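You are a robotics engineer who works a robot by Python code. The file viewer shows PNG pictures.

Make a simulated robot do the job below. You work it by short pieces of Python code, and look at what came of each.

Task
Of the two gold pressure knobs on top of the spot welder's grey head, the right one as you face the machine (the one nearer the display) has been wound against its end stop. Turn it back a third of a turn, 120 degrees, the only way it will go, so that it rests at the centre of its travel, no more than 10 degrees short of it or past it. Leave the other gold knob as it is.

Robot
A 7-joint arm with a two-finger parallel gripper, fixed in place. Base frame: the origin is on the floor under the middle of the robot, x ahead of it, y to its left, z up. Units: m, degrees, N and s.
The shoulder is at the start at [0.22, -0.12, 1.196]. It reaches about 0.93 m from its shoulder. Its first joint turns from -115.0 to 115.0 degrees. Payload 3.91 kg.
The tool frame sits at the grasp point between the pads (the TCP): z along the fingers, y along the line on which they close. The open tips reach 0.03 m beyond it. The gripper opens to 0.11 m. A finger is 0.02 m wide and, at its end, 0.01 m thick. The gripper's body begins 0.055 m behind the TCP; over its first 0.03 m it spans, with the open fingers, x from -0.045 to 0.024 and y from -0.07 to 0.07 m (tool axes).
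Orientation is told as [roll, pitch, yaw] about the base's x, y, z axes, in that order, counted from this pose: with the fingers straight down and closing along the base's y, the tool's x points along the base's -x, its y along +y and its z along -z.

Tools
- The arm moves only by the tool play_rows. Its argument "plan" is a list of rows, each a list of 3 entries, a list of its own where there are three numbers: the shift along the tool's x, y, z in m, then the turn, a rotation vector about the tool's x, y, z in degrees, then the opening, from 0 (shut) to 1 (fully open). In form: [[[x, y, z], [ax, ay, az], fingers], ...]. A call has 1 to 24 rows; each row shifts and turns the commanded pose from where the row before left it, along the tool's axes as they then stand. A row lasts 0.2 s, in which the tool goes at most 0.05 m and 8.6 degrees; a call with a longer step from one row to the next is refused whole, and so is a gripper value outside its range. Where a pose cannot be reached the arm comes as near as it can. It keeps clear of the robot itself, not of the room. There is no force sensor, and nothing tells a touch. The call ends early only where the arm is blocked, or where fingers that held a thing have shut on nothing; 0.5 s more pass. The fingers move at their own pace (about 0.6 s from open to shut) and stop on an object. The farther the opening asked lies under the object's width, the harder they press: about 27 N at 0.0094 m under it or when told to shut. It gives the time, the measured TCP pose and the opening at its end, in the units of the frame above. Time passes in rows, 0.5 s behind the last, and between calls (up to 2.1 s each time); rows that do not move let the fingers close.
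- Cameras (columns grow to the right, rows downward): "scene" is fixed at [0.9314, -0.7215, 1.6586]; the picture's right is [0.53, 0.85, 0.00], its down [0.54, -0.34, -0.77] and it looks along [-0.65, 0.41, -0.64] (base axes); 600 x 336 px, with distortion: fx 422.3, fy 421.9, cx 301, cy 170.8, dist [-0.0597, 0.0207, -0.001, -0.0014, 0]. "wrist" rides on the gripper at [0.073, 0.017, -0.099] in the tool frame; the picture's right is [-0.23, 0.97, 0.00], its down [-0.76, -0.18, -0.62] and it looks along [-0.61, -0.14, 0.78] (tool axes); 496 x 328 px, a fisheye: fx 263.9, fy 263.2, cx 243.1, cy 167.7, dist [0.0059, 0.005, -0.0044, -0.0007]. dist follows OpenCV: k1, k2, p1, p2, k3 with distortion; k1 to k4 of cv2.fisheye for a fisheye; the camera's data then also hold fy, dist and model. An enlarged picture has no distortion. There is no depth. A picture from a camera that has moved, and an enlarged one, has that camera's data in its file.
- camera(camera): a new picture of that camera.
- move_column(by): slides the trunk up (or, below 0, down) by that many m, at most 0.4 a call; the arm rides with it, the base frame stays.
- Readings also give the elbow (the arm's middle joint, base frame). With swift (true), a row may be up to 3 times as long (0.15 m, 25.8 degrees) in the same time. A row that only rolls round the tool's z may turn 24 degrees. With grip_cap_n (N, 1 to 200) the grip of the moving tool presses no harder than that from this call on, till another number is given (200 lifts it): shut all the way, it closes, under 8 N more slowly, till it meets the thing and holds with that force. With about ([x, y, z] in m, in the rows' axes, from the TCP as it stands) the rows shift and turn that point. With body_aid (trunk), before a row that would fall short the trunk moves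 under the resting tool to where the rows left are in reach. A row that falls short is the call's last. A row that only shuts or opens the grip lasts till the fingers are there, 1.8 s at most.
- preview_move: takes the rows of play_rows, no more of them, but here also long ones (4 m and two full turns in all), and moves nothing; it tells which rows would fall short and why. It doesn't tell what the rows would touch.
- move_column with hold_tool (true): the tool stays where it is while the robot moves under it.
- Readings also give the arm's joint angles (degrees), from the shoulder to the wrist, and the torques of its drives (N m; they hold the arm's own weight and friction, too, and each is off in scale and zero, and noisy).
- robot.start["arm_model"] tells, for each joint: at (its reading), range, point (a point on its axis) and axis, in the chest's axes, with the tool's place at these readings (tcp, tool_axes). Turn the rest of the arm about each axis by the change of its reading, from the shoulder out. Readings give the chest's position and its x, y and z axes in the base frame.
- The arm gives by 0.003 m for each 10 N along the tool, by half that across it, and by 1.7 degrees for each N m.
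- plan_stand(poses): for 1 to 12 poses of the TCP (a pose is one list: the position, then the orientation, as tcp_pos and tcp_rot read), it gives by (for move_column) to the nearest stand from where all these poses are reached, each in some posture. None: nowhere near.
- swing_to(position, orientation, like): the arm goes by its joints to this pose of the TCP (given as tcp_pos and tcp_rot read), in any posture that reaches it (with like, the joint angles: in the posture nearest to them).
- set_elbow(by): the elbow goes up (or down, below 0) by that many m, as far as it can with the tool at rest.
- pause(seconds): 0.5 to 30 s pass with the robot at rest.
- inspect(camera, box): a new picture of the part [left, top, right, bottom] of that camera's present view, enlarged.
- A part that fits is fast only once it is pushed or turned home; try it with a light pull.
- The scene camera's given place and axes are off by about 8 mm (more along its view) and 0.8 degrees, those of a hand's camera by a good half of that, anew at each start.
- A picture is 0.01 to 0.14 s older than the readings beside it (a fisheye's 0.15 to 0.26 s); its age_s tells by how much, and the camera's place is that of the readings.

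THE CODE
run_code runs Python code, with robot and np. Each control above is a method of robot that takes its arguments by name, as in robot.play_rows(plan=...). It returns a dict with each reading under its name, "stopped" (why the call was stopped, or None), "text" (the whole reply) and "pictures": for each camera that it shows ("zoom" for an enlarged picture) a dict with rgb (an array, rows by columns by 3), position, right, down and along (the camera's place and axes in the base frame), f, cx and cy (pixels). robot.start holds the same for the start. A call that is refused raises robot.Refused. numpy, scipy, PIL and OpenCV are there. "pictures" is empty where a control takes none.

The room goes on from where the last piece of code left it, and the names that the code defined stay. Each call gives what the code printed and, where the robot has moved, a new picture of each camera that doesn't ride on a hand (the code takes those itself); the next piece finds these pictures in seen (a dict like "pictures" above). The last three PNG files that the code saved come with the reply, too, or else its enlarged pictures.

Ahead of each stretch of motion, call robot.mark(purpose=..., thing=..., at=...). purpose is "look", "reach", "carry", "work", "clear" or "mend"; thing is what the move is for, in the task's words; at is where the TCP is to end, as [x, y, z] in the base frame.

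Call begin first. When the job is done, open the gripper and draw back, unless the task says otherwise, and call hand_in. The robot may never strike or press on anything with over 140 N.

Request:
begin()

```text
The code runs in /workdir/runs/start0.
clock: 0.0
tcp_pos: [0.093, -0.4092, 1.2804]
tcp_rot: [0.1, 0.1, 0.0]
width: 0.1099
joint angles: [74.3, -9.3, -34.9, 119.8, -5.7, 67.9, -106.7]
joint torques: [-0.05, -4.48, 0.64, -7.48, -0.07, -0.06, 0.06]
elbow: [0.1905, -0.097, 1.5779]
trunk travel left (down, up): [-0.771, 0.219]
chest position: [0.2201, -0.0013, 1.1965]
chest axes: [[1.0, 0.0002, -0.0003], [-0.0002, 1.0, 0.0007], [0.0003, -0.0007, 1.0]]
at 0 s; pictures: scene
```

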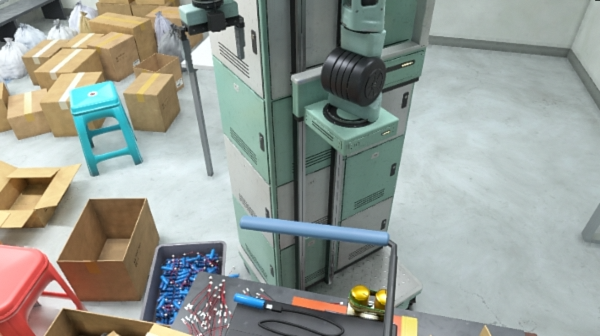

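```python
import json
s=robot.start
for k,v in s.items():
    if k!='pictures': print(k, v)
for k,v in s['pictures'].items():
    print(k,{a:b for a,b in v.items() if a!='rgb'})
from PIL import Image
r=robot.inspect(camera='scene', box=[300,236,480,336])
print(r['text'])
z=r['pictures']['zoom']; print({a:b for a,b in z.items() if a!='rgb'}, z['rgb'].shape)
Image.fromarray(z['rgb']).save('a.png')
r=robot.camera(camera='wrist')
w=r['pictures']['wrist']; print({a:b for a,b in w.items() if a!='rgb'})
Image.fromarray(w['rgb']).save('b.png')
Image.fromarray(s['pictures']['scene']['rgb']).resize((1500,840),Image.LANCZOS).save('c.png')
```

```text
stopped None
text clock: 0.0
tcp_pos: [0.093, -0.4092, 1.2804]
tcp_rot: [0.1, 0.1, 0.0]
width: 0.1099
joint angles: [74.3, -9.3, -34.9, 119.8, -5.7, 67.9, -106.7]
joint torques: [-0.05, -4.48, 0.64, -7.48, -0.07, -0.06, 0.06]
elbow: [0.1905, -0.097, 1.5779]
trunk travel left (down, up): [-0.771, 0.219]
chest position: [0.2201, -0.0013, 1.1965]
chest axes: [[1.0, 0.0002, -0.0003], [-0.0002, 1.0, 0.0007], [0.0003, -0.0007, 1.0]]
clock 0.0
tcp_pos [0.093, -0.4092, 1.2804]
tcp_rot [0.1, 0.1, 0.0]
width 0.1099
joint angles [74.3, -9.3, -34.9, 119.8, -5.7, 67.9, -106.7]
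joint torques [-0.05, -4.48, 0.64, -7.48, -0.07, -0.06, 0.06]
elbow [0.1905, -0.097, 1.5779]
trunk travel left (down, up) [-0.771, 0.219]
chest position [0.2201, -0.0013, 1.1965]
chest axes [[1.0, 0.0002, -0.0003], [-0.0002, 1.0, 0.0007], [0.0003, -0.0007, 1.0]]
arm_model {'at': [74.25, -9.26, -34.91, 119.83, -5.68, 67.91, -106.68], 'range': [[-112.0, 112.0], [-18.0, 155.0], [-147.0, 147.0], [2.0, 147.0], [-164.0, 164.0], [-115.0, 115.0], [-172.0, 172.0]], 'point': [[-0.0003, -0.1192, -0.0996], [-0.0003, -0.1191, 0.0004], [-0.0054, -0.1013, 0.1133], [-0.0297, -0.0953, 0.382], [-0.0662, -0.2039, 0.3763], [-0.1272, -0.4082, 0.2899], [-0.1272, -0.4083, 0.2199]], 'axis': [[0.0003, -0.0007, -1.0], [0.9625, 0.2714, 0.0001], [-0.044, 0.1556, 0.9868], [0.9425, -0.321, 0.0926], [-0.2655, -0.8879, -0.3758], [0.958, -0.2868, 0.001], [0.0008, -0.0006, -1.0]], 'slides': [False, False, False, False, False, False, False], 'tcp': [-0.1271, -0.4084, 0.0849], 'tool_axes': [[-1.0, -0.0002, -0.0008], [-0.0002, 1.0, -0.0006], [0.0008, -0.0006, -1.0]]}
scene {'position': array([ 0.9314, -0.7215,  1.6586]), 'right': array([0.5337, 0.8457, 0.    ]), 'down': array([ 0.5426, -0.3424, -0.767 ]), 'along': array([-0.6487,  0.4094, -0.6416]), 'f': 422.3, 'cx': 301.0, 'cy': 170.8, 'fy': 421.9, 'dist': array([-0.0597,  0.0207, -0.001 , -0.0014,  0.    ]), 'model': 'radial', 'age_s': 0.03}
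wrist {'position': array([ 0.0209, -0.3943,  1.3786]), 'right': array([ 2.257e-01,  9.742e-01, -8.000e-04]), 'down': array([ 0.7619, -0.1761,  0.6233]), 'along': array([ 0.6071, -0.1413, -0.782 ]), 'f': 263.9, 'cx': 243.1, 'cy': 167.7, 'fy': 263.2, 'dist': array([ 0.0059,  0.005 , -0.0044, -0.0007]), 'model': 'fisheye', 'age_s': 0.212}
3.20 times; it has an f, cx and cy of its own
{'position': array([ 0.9314, -0.7215,  1.6586]), 'right': array([0.5337, 0.8457, 0.    ]), 'down': array([ 0.5426, -0.3424, -0.767 ]), 'along': array([-0.6487,  0.4094, -0.6416]), 'f': 1353.4, 'cx': 8.4, 'cy': -209.7, 'age_s': 0.03} (332, 600, 3)
{'position': array([ 0.0209, -0.3943,  1.3786]), 'right': array([ 2.257e-01,  9.742e-01, -8.000e-04]), 'down': array([ 0.7619, -0.1761,  0.6233]), 'along': array([ 0.6071, -0.1413, -0.782 ]), 'f': 263.9, 'cx': 243.1, 'cy': 167.7, 'fy': 263.2, 'dist': array([ 0.0059,  0.005 , -0.0044, -0.0007]), 'model': 'fisheye', 'age_s': 0.212}
at 0 s; pictures: a.png, b.png, c.png
```

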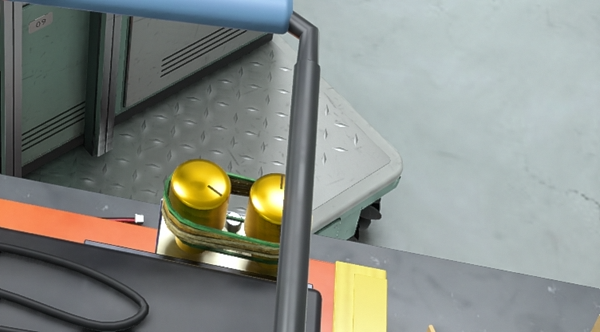

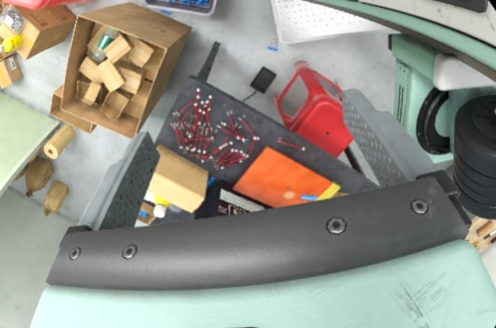

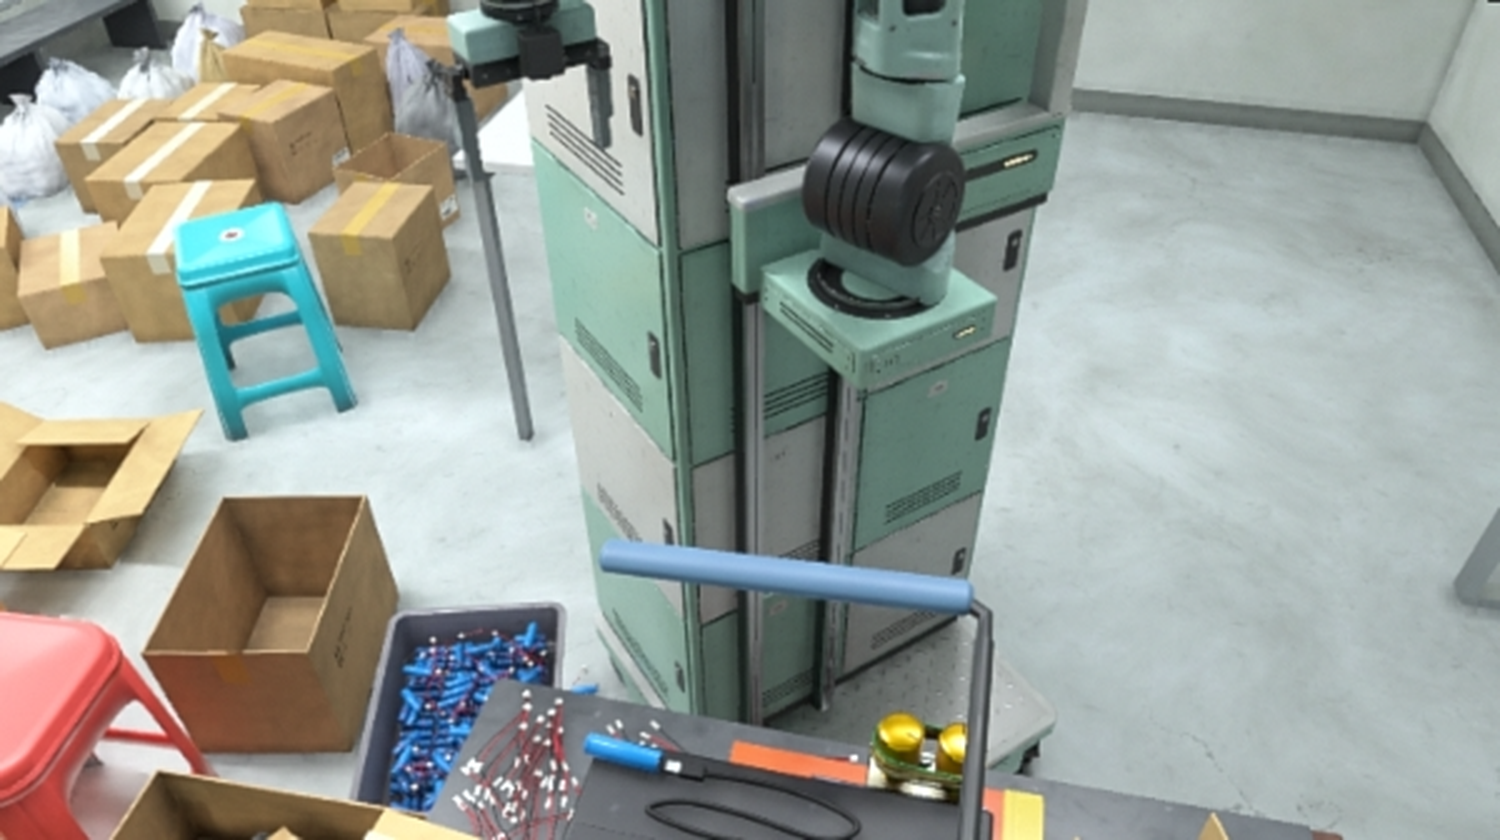

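```python
def zoom(cam,box,name,scale=1):
    r=robot.inspect(camera=cam, box=box); z=r['pictures']['zoom']
    print(r['text'],{a:b for a,b in z.items() if a!='rgb'}, z['rgb'].shape)
    im=Image.fromarray(z['rgb'])
    if scale!=1: im=im.resize((int(im.width*scale),int(im.height*scale)),Image.LANCZOS)
    im.save(name); return z
z1=zoom('scene',[330,275,420,330],'a.png',2)
z2=zoom('wrist',[130,80,400,240],'b.png',2)
z3=zoom('scene',[160,200,440,336],'c.png',2)
```

```text
5.83 times; it has an f, cx and cy of its own {'position': array([ 0.9314, -0.7215,  1.6586]), 'right': array([0.5337, 0.8457, 0.    ]), 'down': array([ 0.5426, -0.3424, -0.767 ]), 'along': array([-0.6487,  0.4094, -0.6416]), 'f': 2462.9, 'cx': -137.7, 'cy': -611.5, 'age_s': 0.03} (332, 600, 3)
1.59 times; it has an f, cx and cy of its own {'position': array([ 0.0209, -0.3943,  1.3786]), 'right': array([ 2.257e-01,  9.742e-01, -8.000e-04]), 'down': array([ 0.7619, -0.1761,  0.6233]), 'along': array([ 0.6071, -0.1413, -0.782 ]), 'f': 420.5, 'cx': 199.6, 'cy': 263.4, 'age_s': 0.212} (496, 496, 3)
2.11 times; it has an f, cx and cy of its own {'position': array([ 0.9314, -0.7215,  1.6586]), 'right': array([0.5337, 0.8457, 0.    ]), 'down': array([ 0.5426, -0.3424, -0.767 ]), 'along': array([-0.6487,  0.4094, -0.6416]), 'f': 891.0, 'cx': 301.4, 'cy': -40.4, 'age_s': 0.03} (332, 600, 3)
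at 0 s; pictures: a.png, b.png, c.png
```

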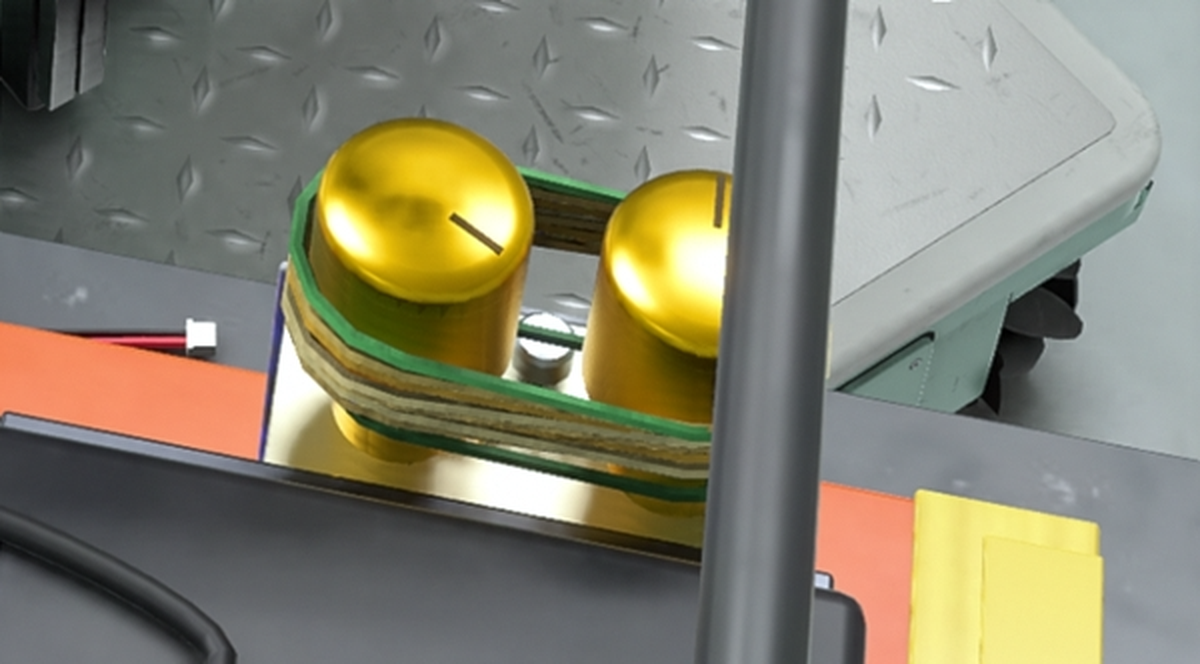

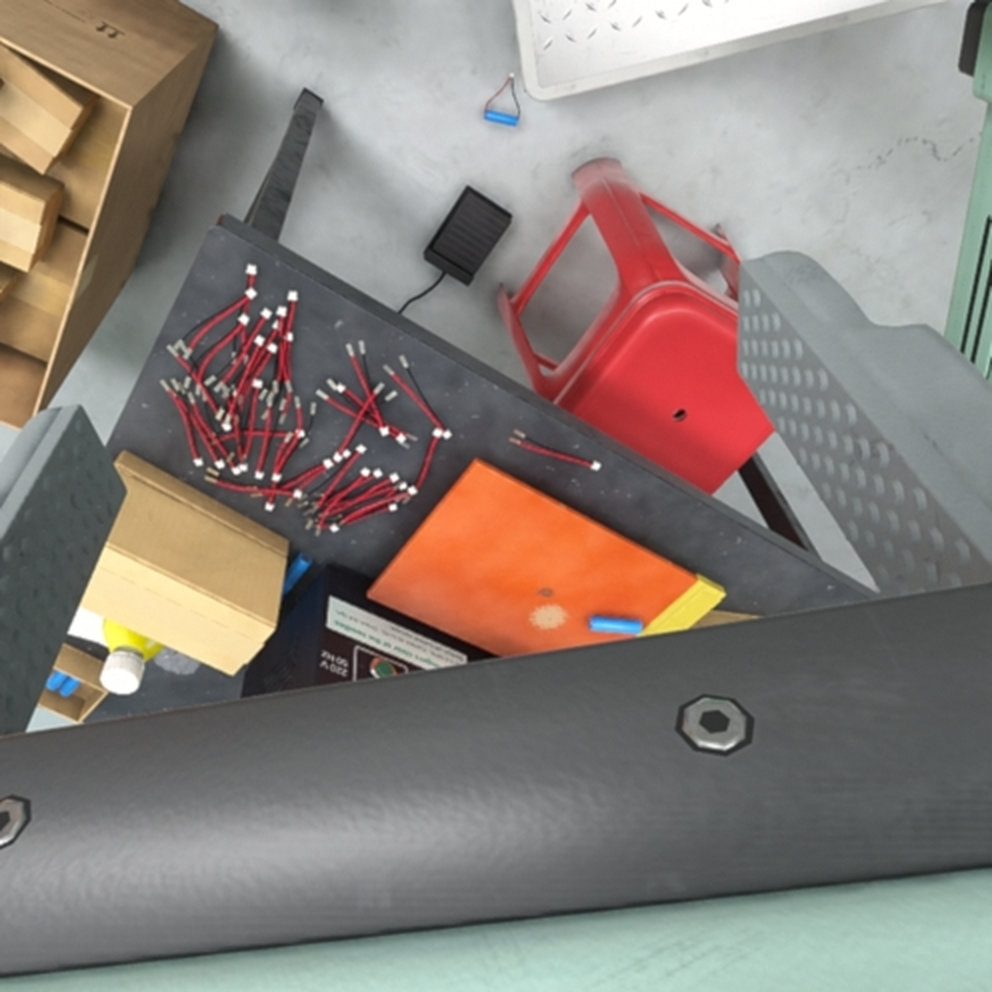

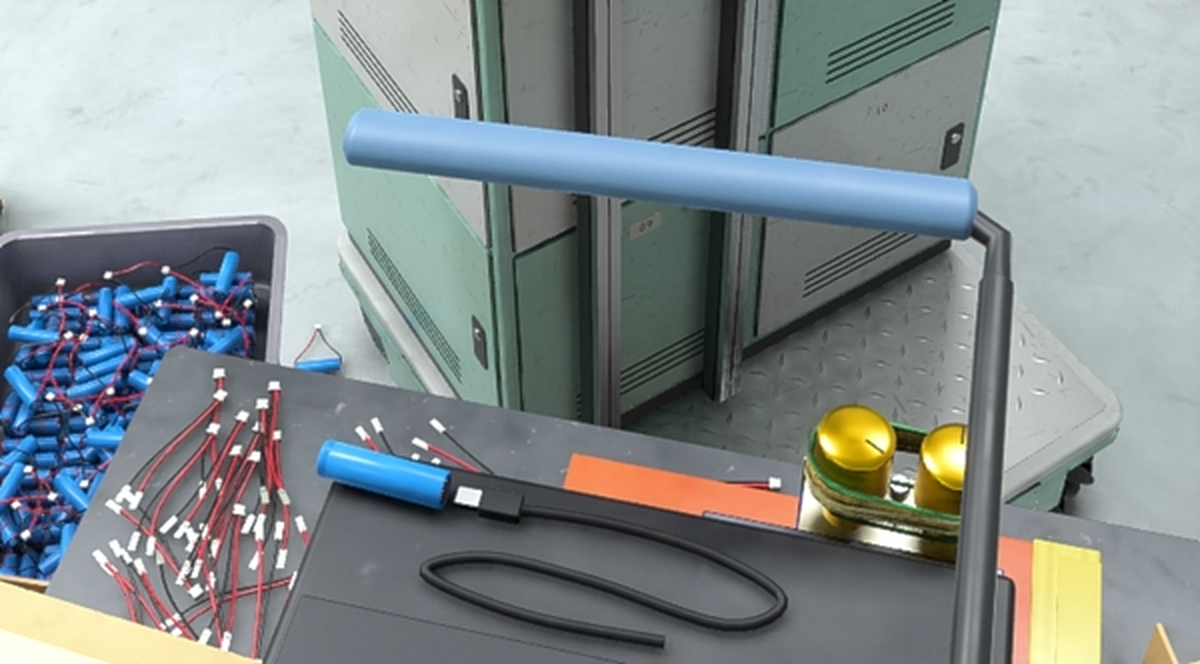

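```python
import cv2
from scipy.spatial.transform import Rotation as Rot
np.set_printoptions(precision=4,suppress=True)
def ray(c,u,v):
    if 'dist' in c and c.get('model')=='fisheye':
        K=np.array([[c['f'],0,c['cx']],[0,c['fy'],c['cy']],[0,0,1]])
        p=cv2.fisheye.undistortPoints(np.array([[[u,v]]],float),K,np.array(c['dist'],float))[0,0]
    elif 'dist' in c:
        K=np.array([[c['f'],0,c['cx']],[0,c['fy'],c['cy']],[0,0,1]])
        p=cv2.undistortPoints(np.array([[[u,v]]],float),K,np.array(c['dist'],float))[0,0]
    else: p=[(u-c['cx'])/c['f'],(v-c['cy'])/c['f']]
    d=p[0]*np.array(c['right'])+p[1]*np.array(c['down'])+np.array(c['along'])
    return np.array(c['position'],float),d/np.linalg.norm(d)
def tri(rs):
    A=np.zeros((3,3));b=np.zeros(3)
    for o,d in rs:
        M=np.eye(3)-np.outer(d,d);A+=M;b+=M@o
    p=np.linalg.solve(A,b)
    return p,[round(float(np.linalg.norm(np.cross(p-o,d))),4) for o,d in rs]
def atz(r,z):
    o,d=r; return o+d*(z-o[2])/d[2]
def proj(c,P):
    q=np.array(P)-c['position']; x=np.array([q@c['right'],q@c['down'],q@c['along']])
    if 'dist' not in c: return np.array([c['f']*x[0]/x[2]+c['cx'],c['f']*x[1]/x[2]+c['cy']])
    K=np.array([[c['f'],0,c['cx']],[0,c['fy'],c['cy']],[0,0,1]])
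    if c['model']=='fisheye': return cv2.fisheye.projectPoints(x.reshape(1,1,3),np.zeros(3),np.zeros(3),K,np.array(c['dist'],float))[0].ravel()
    return cv2.projectPoints(x.reshape(1,1,3),np.zeros(3),np.zeros(3),K,np.array(c['dist'],float))[0].ravel()
print('conn',tri([ray(z1,100,169),ray(z2,298,232.5)]))
print('corner',tri([ray(z3,86,173.5),ray(z2,108.5,111)]))
print('mat',tri([ray(z3,286,227.5),ray(z2,237,230)]))
print('conn2',tri([ray(z3,110,187),ray(z2,125.5,135)]))
for z in [0.9,0.95,1.0,1.05,1.1,1.15,1.2,1.25,1.3]:
    a=atz(ray(z1,212,105),z); b=atz(ray(z1,355,131),z)
    d=(a-z1['position'])@z1['along']
    print(z,'knob',a,b,'sep',np.linalg.norm(a-b),'dia',108/z1['f']*d, 'lamp',atz(ray(z3,175,68),z),atz(ray(z3,487,105),z))
for z in [0.72,0.75]:
    print('table edge',atz(ray(z3,86,173.5),z),atz(ray(z3,599,269),z))
    print('welder bottom',atz(ray(z2,163,282),z),atz(ray(z2,245,328),z))
```

```text
conn (array([ 0.4883, -0.3197,  0.7361]), [0.0028, 0.0028])
corner (array([ 0.2025, -0.5819,  0.7281]), [0.0014, 0.0014])
mat (array([ 0.431 , -0.4249,  0.776 ]), [0.0013, 0.0013])
conn2 (array([ 0.2423, -0.5663,  0.735 ]), [0.0004, 0.0004])
0.9 knob [ 0.5673 -0.3444  0.9   ] [ 0.6026 -0.3084  0.9   ] sep 0.05043712506366615 dia 0.03847089204715833 lamp [ 0.2518 -0.4657  0.9   ] [ 0.4872 -0.1975  0.9   ]
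0.95 knob [ 0.5913 -0.3692  0.95  ] [ 0.6242 -0.3356  0.95  ] sep 0.047112769338404754 dia 0.03593524137175903 lamp [ 0.2966 -0.4826  0.95  ] [ 0.5165 -0.232   0.95  ]
1.0 knob [ 0.6153 -0.3941  1.    ] [ 0.6459 -0.3628  1.    ] sep 0.043788413613143395 dia 0.03339959069635971 lamp [ 0.3414 -0.4995  1.    ] [ 0.5458 -0.2665  1.    ]
1.05 knob [ 0.6393 -0.419   1.05  ] [ 0.6676 -0.39    1.05  ] sep 0.04046405788788196 dia 0.030863940020960406 lamp [ 0.3862 -0.5163  1.05  ] [ 0.575  -0.3011  1.05  ]
1.1 knob [ 0.6633 -0.4438  1.1   ] [ 0.6893 -0.4173  1.1   ] sep 0.037139702162620525 dia 0.028328289345561097 lamp [ 0.431  -0.5332  1.1   ] [ 0.6043 -0.3356  1.1   ]
1.15 knob [ 0.6873 -0.4687  1.15  ] [ 0.7109 -0.4445  1.15  ] sep 0.033815346437359124 dia 0.02579263867016179 lamp [ 0.4758 -0.55    1.15  ] [ 0.6336 -0.3702  1.15  ]
1.2 knob [ 0.7113 -0.4935  1.2   ] [ 0.7326 -0.4717  1.2   ] sep 0.03049099071209773 dia 0.023256987994762477 lamp [ 0.5205 -0.5669  1.2   ] [ 0.6629 -0.4047  1.2   ]
1.25 knob [ 0.7353 -0.5184  1.25  ] [ 0.7543 -0.499   1.25  ] sep 0.02716663498683637 dia 0.020721337319363167 lamp [ 0.5653 -0.5837  1.25  ] [ 0.6921 -0.4392  1.25  ]
1.3 knob [ 0.7593 -0.5432  1.3   ] [ 0.776  -0.5262  1.3   ] sep 0.02384227926157494 dia 0.018185686643963854 lamp [ 0.6101 -0.6006  1.3   ] [ 0.7214 -0.4738  1.3   ]
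table edge [ 0.1954 -0.582   0.72  ] [ 0.6399 -0.1292  0.72  ]
welder bottom [ 0.5632 -0.5985  0.72  ] [ 0.7392 -0.4549  0.72  ]
table edge [ 0.219  -0.5864  0.75  ] [ 0.6492 -0.1481  0.75  ]
welder bottom [ 0.5385 -0.5892  0.75  ] [ 0.7065 -0.4522  0.75  ]
at 0 s; pictures: none, as the robot has not moved
```

```python
for z in [0.9,0.95,0.98,1.0,1.02,1.05,1.1]:
    a=atz(ray(z3,166,240),z); b=atz(ray(z3,500,287),z)
    print(z,a,b,np.degrees(np.arctan2(*(b-a)[1::-1])),np.linalg.norm(b-a))
def ang(a,b): d=b-a; return np.degrees(np.arctan2(d[1],d[0]))
print('mark R',ang(atz(ray(z1,226,107.5),1),atz(ray(z1,250.5,125.5),1)))
print('mark L',ang(atz(ray(z1,359,113),1),atz(ray(z1,360.5,87),1)))
print('edge',ang(atz(ray(z1,3,206),1),atz(ray(z1,415,287),1)))
z4=zoom('wrist',[180,165,280,225],'a.png',2)
z5=zoom('scene',[360,220,420,260],'b.png',2)
z6=zoom('scene',[170,0,270,70],'c.png',2)
```

```text
0.9 [ 0.4511 -0.5728  0.9   ] [ 0.66   -0.3337  0.9   ] 48.852628041747984 0.31748930457440194
0.95 [ 0.4828 -0.5826  0.95  ] [ 0.6779 -0.3592  0.95  ] 48.85262804174798 0.2965633024273942
0.98 [ 0.5018 -0.5884  0.98  ] [ 0.6886 -0.3746  0.98  ] 48.85262804174798 0.2840077011391895
1.0 [ 0.5144 -0.5924  1.    ] [ 0.6958 -0.3848  1.    ] 48.852628041748 0.2756373002803864
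1.02 [ 0.5271 -0.5963  1.02  ] [ 0.7029 -0.395   1.02  ] 48.852628041747984 0.26726689942158327
1.05 [ 0.5461 -0.6022  1.05  ] [ 0.7137 -0.4104  1.05  ] 48.852628041747984 0.2547112981333786
1.1 [ 0.5777 -0.612   1.1   ] [ 0.7316 -0.4359  1.1   ] 48.85262804174796 0.23378529598637082
mark R 14.542770846232825
mark L 136.17521513870685
edge 45.25554125529768
4.81 times; it has an f, cx and cy of its own {'position': array([ 0.0209, -0.3943,  1.3786]), 'right': array([ 0.2257,  0.9742, -0.0008]), 'down': array([ 0.7619, -0.1761,  0.6233]), 'along': array([ 0.6071, -0.1413, -0.782 ]), 'f': 1270.0, 'cx': 314.0, 'cy': 111.3, 'age_s': 0.212} (496, 496, 3)
8.15 times; it has an f, cx and cy of its own {'position': array([ 0.9314, -0.7215,  1.6586]), 'right': array([0.5337, 0.8457, 0.    ]), 'down': array([ 0.5426, -0.3424, -0.767 ]), 'along': array([-0.6487,  0.4094, -0.6416]), 'f': 3442.8, 'cx': -431.0, 'cy': -402.5, 'age_s': 0.03} (332, 600, 3)
4.62 times; it has an f, cx and cy of its own {'position': array([ 0.9314, -0.7215,  1.6586]), 'right': array([0.5337, 0.8457, 0.    ]), 'down': array([ 0.5426, -0.3424, -0.767 ]), 'along': array([-0.6487,  0.4094, -0.6416]), 'f': 1951.1, 'cx': 677.9, 'cy': 799.3, 'age_s': 0.03} (332, 600, 3)
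at 0 s; pictures: a.png, b.png, c.png
```

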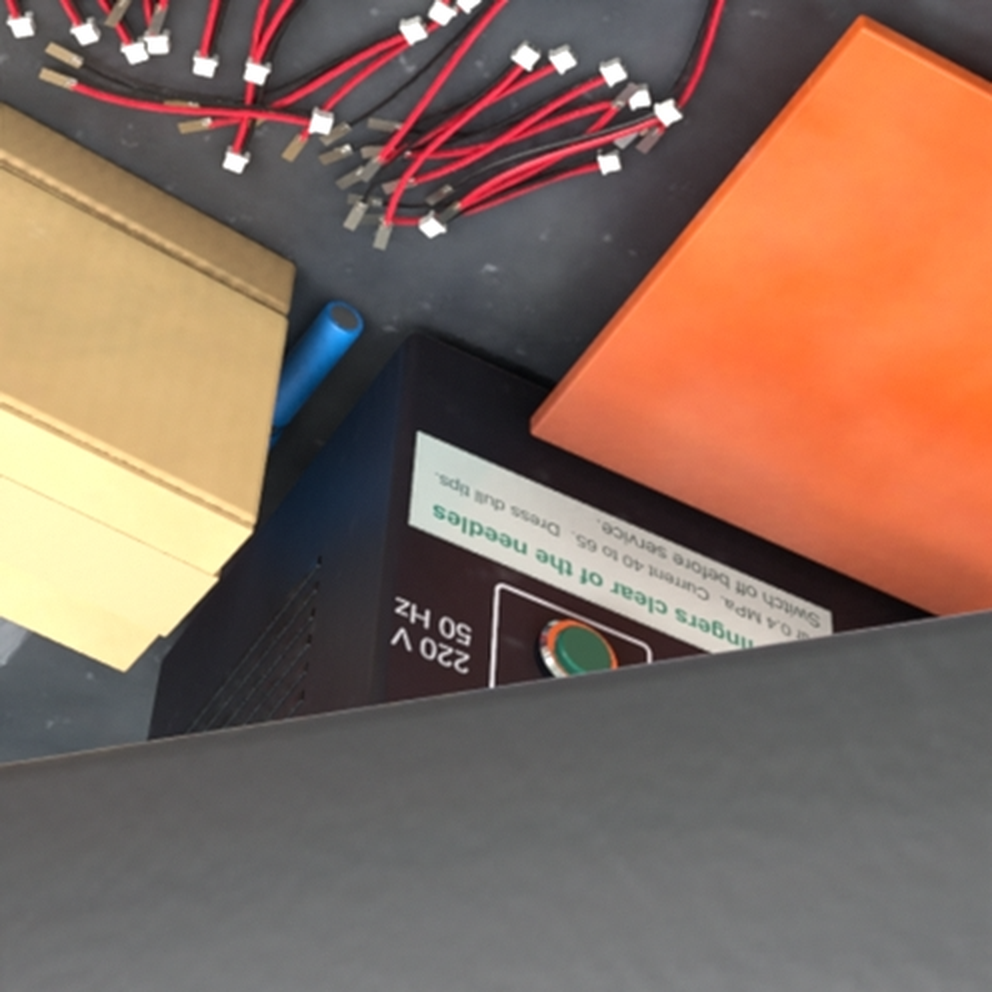

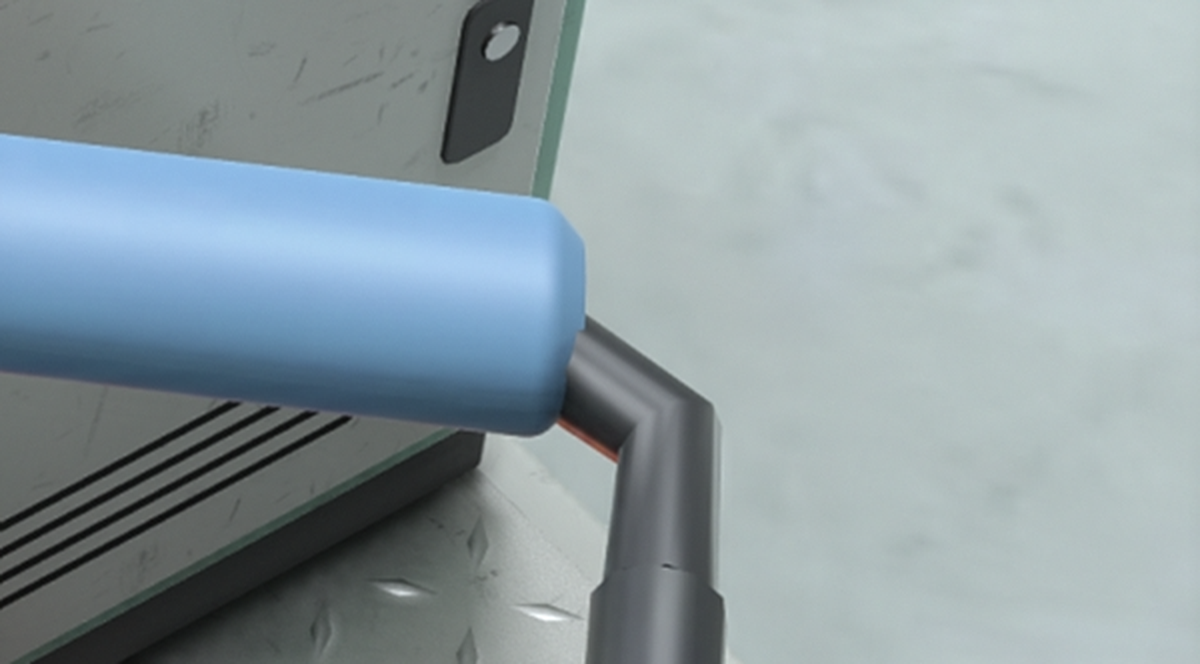

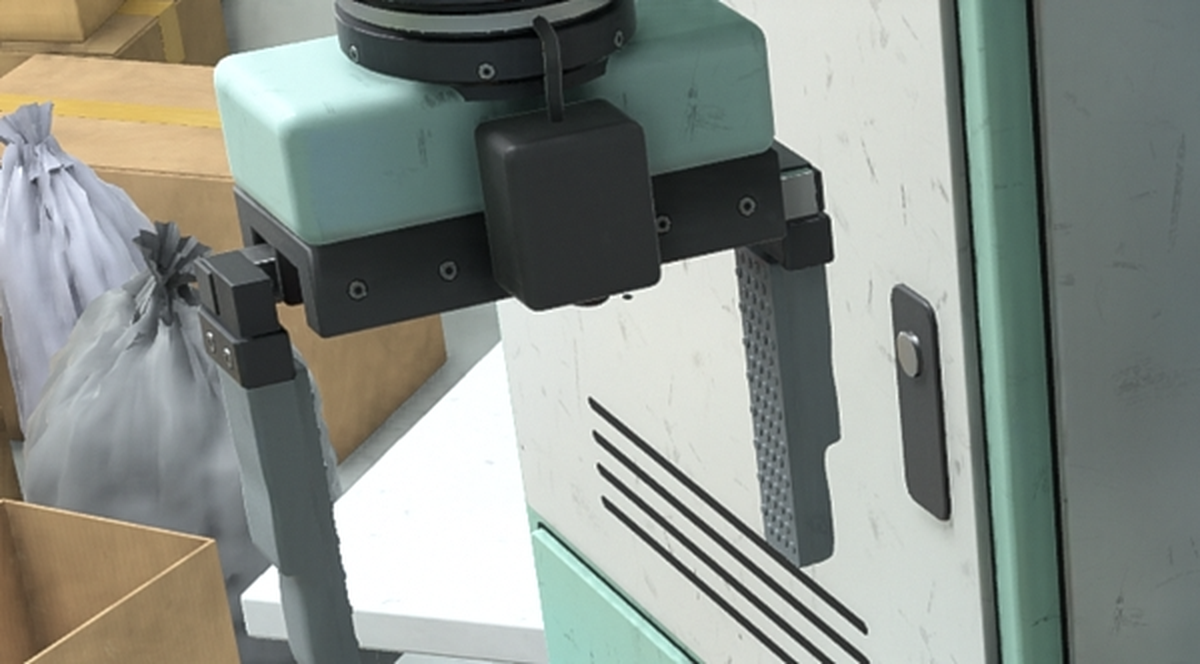

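```python
R0=np.diag([-1.,1,-1])
def Rof(rpy): return Rot.from_euler('xyz',rpy,degrees=True).as_matrix()@R0
def rpyof(R): return Rot.from_matrix(R@R0.T).as_euler('xyz',degrees=True)
state=dict(p=np.array(s['tcp_pos']),R=Rof(s['tcp_rot']),g=1.0)
def rows_from(poses,p=None,R=None):
    p=state['p'] if p is None else p; R=state['R'] if R is None else R
    rows=[]
    for q,Q,g in poses:
        rows.append([(R.T@(q-p)).tolist(),Rot.from_matrix(R.T@Q).as_rotvec(degrees=True).tolist(),float(g)])
        p,R=q,Q
    return rows
def line(p1,R1,g1,n,ease=True):
    p0,Ra,g0=state['p'],state['R'],state['g']
    rv=Rot.from_matrix(Ra.T@R1).as_rotvec(); out=[]
    for i in range(1,n+1):
        t=i/n
        if ease: t=0.5-0.5*np.cos(np.pi*t)
        out.append((p0+(np.array(p1)-p0)*t,Ra@Rot.from_rotvec(rv*t).as_matrix(),g0+(g1-g0)*t))
    return out
def play(poses,**k):
    r=robot.play_rows(plan=rows_from(poses),**k)
    state.update(p=np.array(r['tcp_pos']),R=Rof(r['tcp_rot']),g=poses[-1][2],r=r)
    print(r['text']); return r
P=line([0.52,-0.41,1.28],Rof([0,0,5]),0.8,15)
print(robot.preview_move(plan=rows_from(P))['text'])
P2=P+[(np.array([0.645,-0.425,1.25]),Rof([0,0,-14]),0.5),(np.array([0.645,-0.425,1.08]),Rof([0,0,-14]),0.5),(np.array([0.645,-0.425,1.08]),Rof([0,0,46]),0.5),(np.array([0.645,-0.425,1.08]),Rof([0,0,106]),0.5)]
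print(robot.preview_move(plan=rows_from(P2))['text'])
```

```text
every row is in reach
every row is in reach
at 0 s; pictures: scene
```

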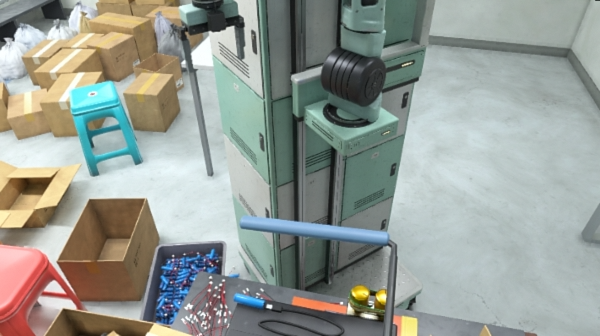

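```python
robot.mark(purpose='reach',thing='the right gold pressure knob',at=[0.52,-0.41,1.28])
r=play(P)
w1=robot.camera(camera='wrist')['pictures']['wrist']
Image.fromarray(w1['rgb']).resize((1488,984),Image.LANCZOS).save('a.png')
```

```text
clock: 4.0
tcp_pos: [0.5205, -0.4109, 1.28]
tcp_rot: [0.0, -0.1, 4.9]
width: 0.0901
joint angles: [44.9, 7.2, 0.9, 103.5, 0.1, 69.1, -48.9]
joint torques: [0.13, -12.15, -0.27, -7.41, -0.04, -0.09, 0.04]
elbow: [0.2816, -0.177, 1.5679]
joints allow a turn about the tool's z of: [220.0, -120.0]
trunk travel left (down, up): [-0.771, 0.219]
chest position: [0.2206, -0.0015, 1.1964]
chest axes: [[1.0, 0.0, -0.0007], [0.0, 1.0, 0.0008], [0.0007, -0.0008, 1.0]]
at 4 s; pictures: scene, a.png
```

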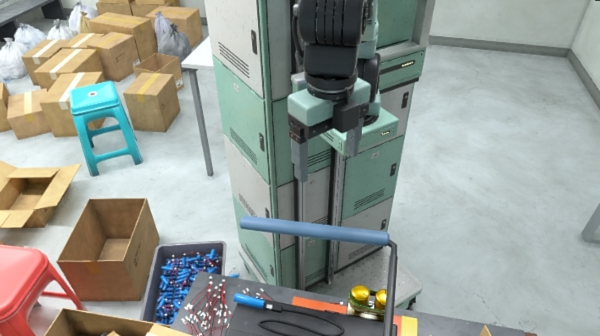

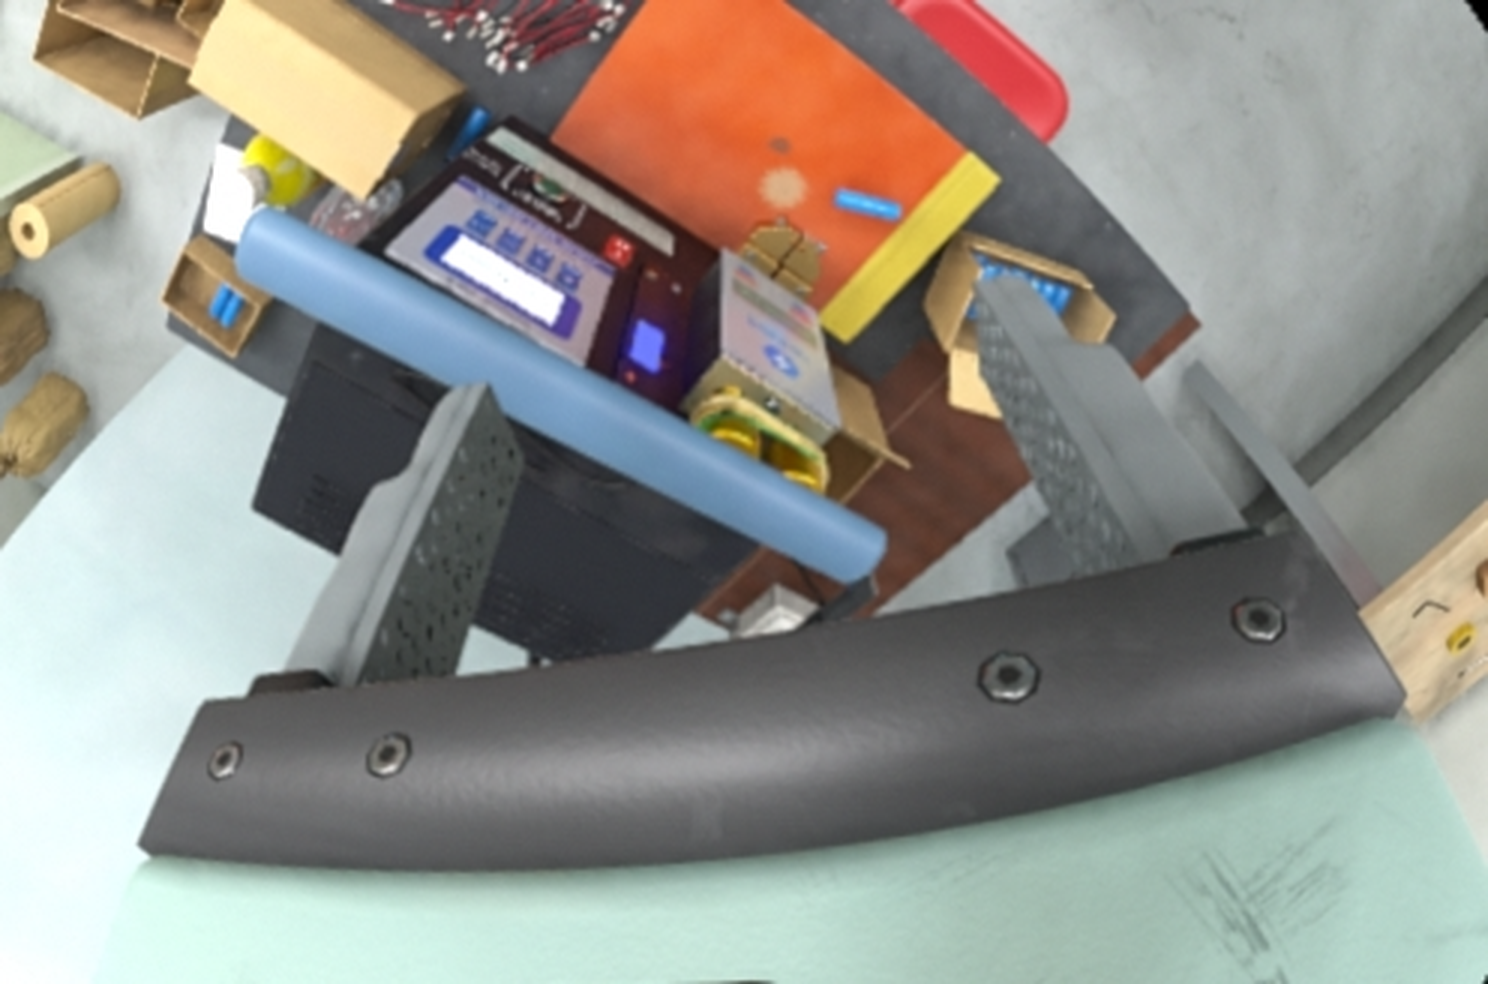

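```python
y1=zoom('wrist',[215,105,305,195],'a.png',2)
y2=zoom('wrist',[65,50,155,140],'b.png',2)
y3=zoom('wrist',[230,150,320,240],'c.png',2)
```

```text
5.31 times; it has an f, cx and cy of its own {'position': array([ 0.4445, -0.3991,  1.3777]), 'right': array([0.1428, 0.9897, 0.0011]), 'down': array([ 0.7734, -0.1122,  0.6239]), 'along': array([ 0.6176, -0.0882, -0.7816]), 'f': 1402.5, 'cx': 153.2, 'cy': 346.8, 'age_s': 0.209} (496, 496, 3)
3.61 times; it has an f, cx and cy of its own {'position': array([ 0.4445, -0.3991,  1.3777]), 'right': array([0.1428, 0.9897, 0.0011]), 'down': array([ 0.7734, -0.1122,  0.6239]), 'along': array([ 0.6176, -0.0882, -0.7816]), 'f': 952.2, 'cx': 826.9, 'cy': 574.0, 'age_s': 0.209} (496, 496, 3)
5.23 times; it has an f, cx and cy of its own {'position': array([ 0.4445, -0.3991,  1.3777]), 'right': array([0.1428, 0.9897, 0.0011]), 'down': array([ 0.7734, -0.1122,  0.6239]), 'along': array([ 0.6176, -0.0882, -0.7816]), 'f': 1379.5, 'cx': 70.7, 'cy': 95.5, 'age_s': 0.209} (496, 496, 3)
at 4 s; pictures: a.png, b.png, c.png
```

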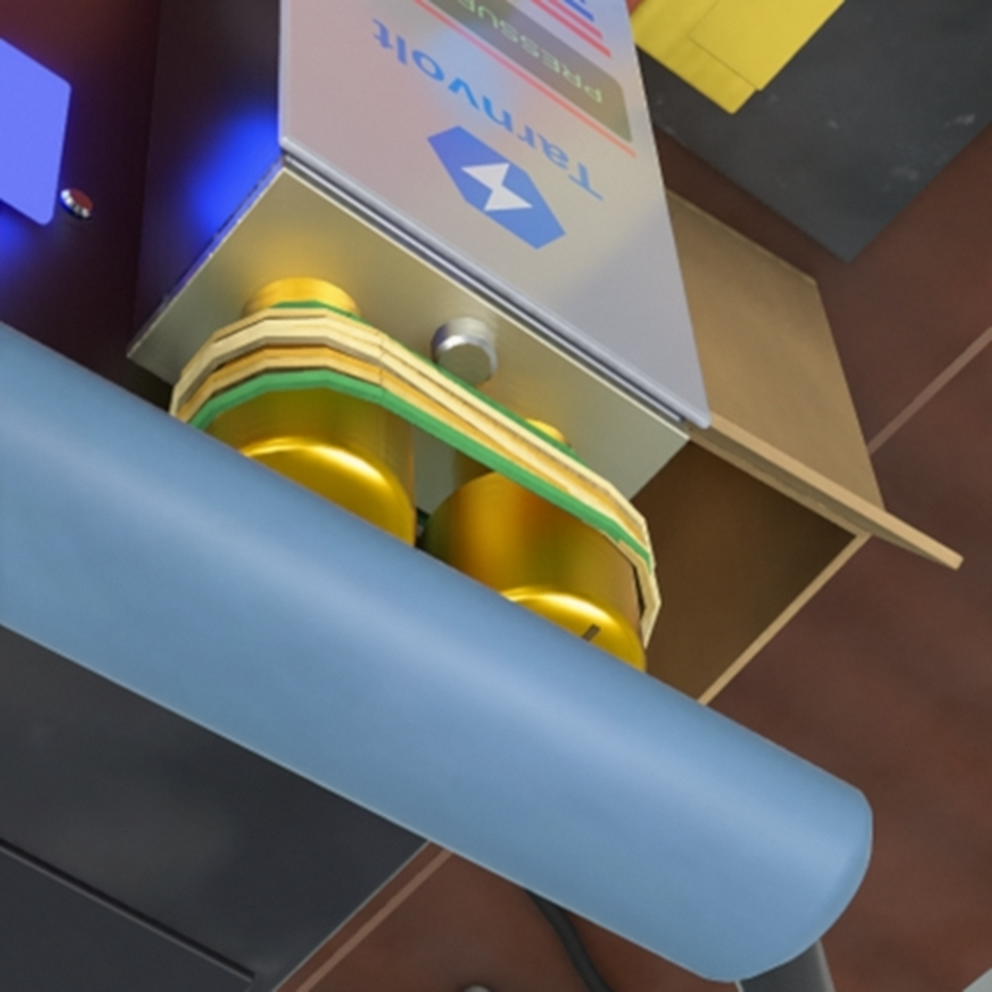

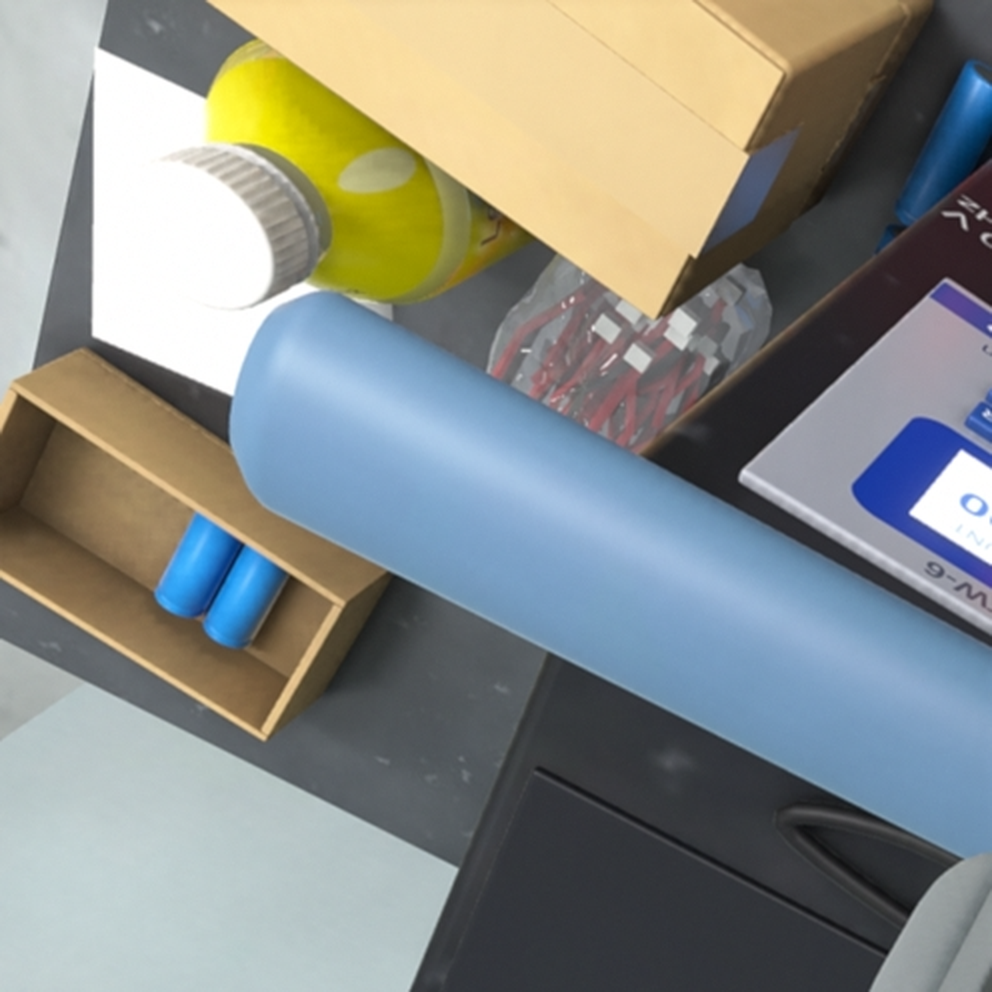

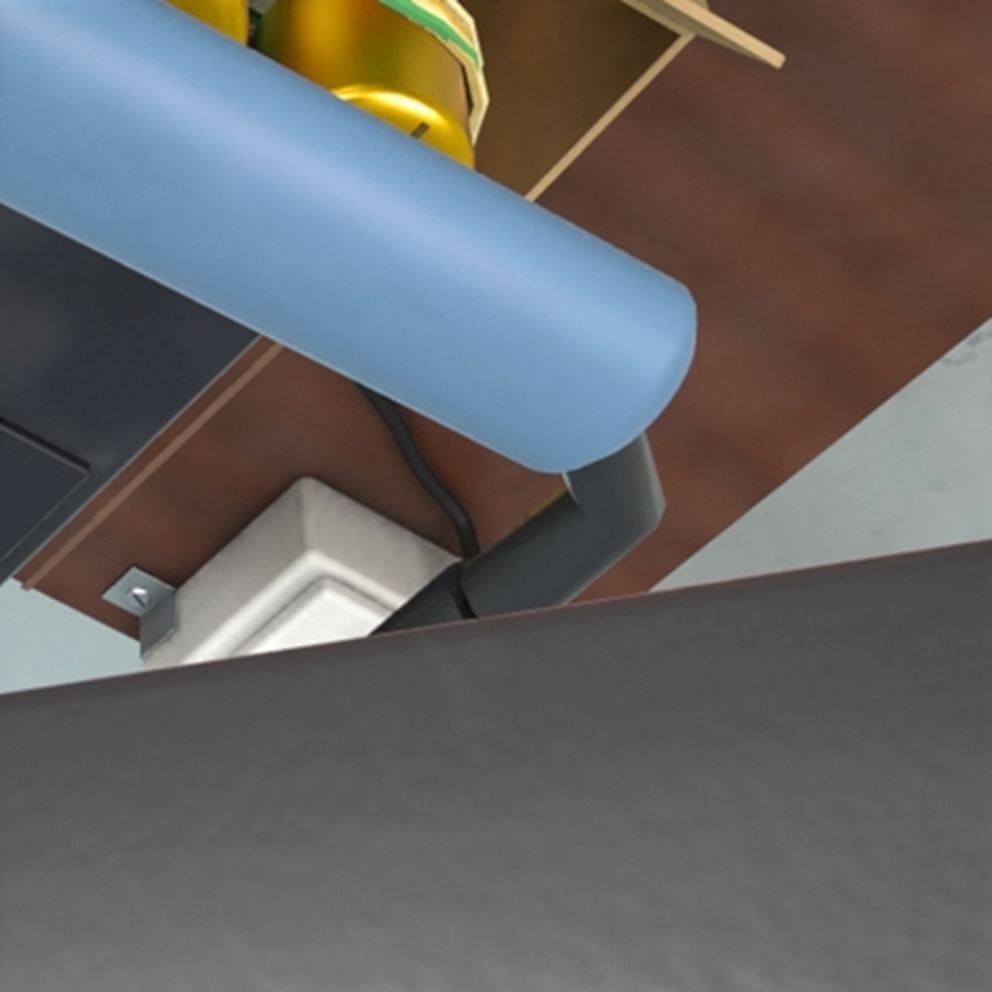

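```python
pts={}
pts['screw']=tri([ray(z1,272.5,167),ray(y1,233,179)])
pts['markL outer']=tri([ray(z1,360.5,87),ray(y1,297.5,312.5)])
pts['head corner']=tri([ray(z1,142,131),ray(y1,141,72)])
pts['lampL']=tri([ray(z5,285,159),ray(y3,314,190)])
pts['lampR']=tri([ray(z3,175,68),ray(y2,135,195)])
pts['elbow']=tri([ray(z5,335,213),ray(y3,312,252)])
a=np.radians(138); F=np.array([np.cos(a),np.sin(a),0]); L=np.array([np.sin(a),-np.cos(a),0])
for k,v in pts.items(): print(k,v,'front',v[0]@F,'left',v[0]@L)
zt=pts['markL outer'][0][2]
K=atz(ray(z1,212,103),zt); print(K,K@F,K@L)
print('lamp dia',118/z5['f']*((pts['lampL'][0]-z5['position'])@z5['along']))
```

```text
screw (array([ 0.6576, -0.4078,  1.0341]), [0.0015, 0.0015]) front -0.761551423593863 left 0.13696432201389447
markL outer (array([ 0.6718, -0.3946,  1.081 ]), [0.0018, 0.0018]) front -0.7632619752219911 left 0.15624340984389642
head corner (array([ 0.6244, -0.4292,  1.0265]), [0.0012, 0.0012]) front -0.7512088427341623 left 0.09891190440382705
lampL (array([ 0.6427, -0.3785,  1.1656]), [0.0022, 0.0022]) front -0.7309235005674 left 0.14878495381712292
lampR (array([ 0.4878, -0.5556,  1.1647]), [0.0012, 0.0012]) front -0.7342584538713441 left -0.08653312017128771
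elbow (array([ 0.6586, -0.3802,  1.1675]), [0.0027, 0.0027]) front -0.7437900868991607 left 0.15815972299878606
[ 0.6537 -0.434   1.081 ] -0.7761503186506424 0.11487634887231592
lamp dia 0.022072740910231575
at 4 s; pictures: none, as the robot has not moved
```

```python
g1=zoom('scene',[270,115,390,182],'a.png',2)
g2=zoom('scene',[170,0,490,180],'b.png',2.5)
g3=zoom('scene',[225,280,325,336],'c.png',2)
```

```text
4.93 times; it has an f, cx and cy of its own {'position': array([ 0.9314, -0.7215,  1.6586]), 'right': array([0.5337, 0.8457, 0.    ]), 'down': array([ 0.5426, -0.3424, -0.767 ]), 'along': array([-0.6487,  0.4094, -0.6416]), 'f': 2081.3, 'cx': 156.1, 'cy': 276.2, 'age_s': 0.027} (332, 600, 3)
1.81 times; it has an f, cx and cy of its own {'position': array([ 0.9314, -0.7215,  1.6586]), 'right': array([0.5337, 0.8457, 0.    ]), 'down': array([ 0.5426, -0.3424, -0.767 ]), 'along': array([-0.6487,  0.4094, -0.6416]), 'f': 762.9, 'cx': 245.2, 'cy': 314.8, 'age_s': 0.027} (332, 600, 3)
5.78 times; it has an f, cx and cy of its own {'position': array([ 0.9314, -0.7215,  1.6586]), 'right': array([0.5337, 0.8457, 0.    ]), 'down': array([ 0.5426, -0.3424, -0.767 ]), 'along': array([-0.6487,  0.4094, -0.6416]), 'f': 2441.0, 'cx': 451.4, 'cy': -635.0, 'age_s': 0.027} (332, 600, 3)
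at 4 s; pictures: a.png, b.png, c.png
```

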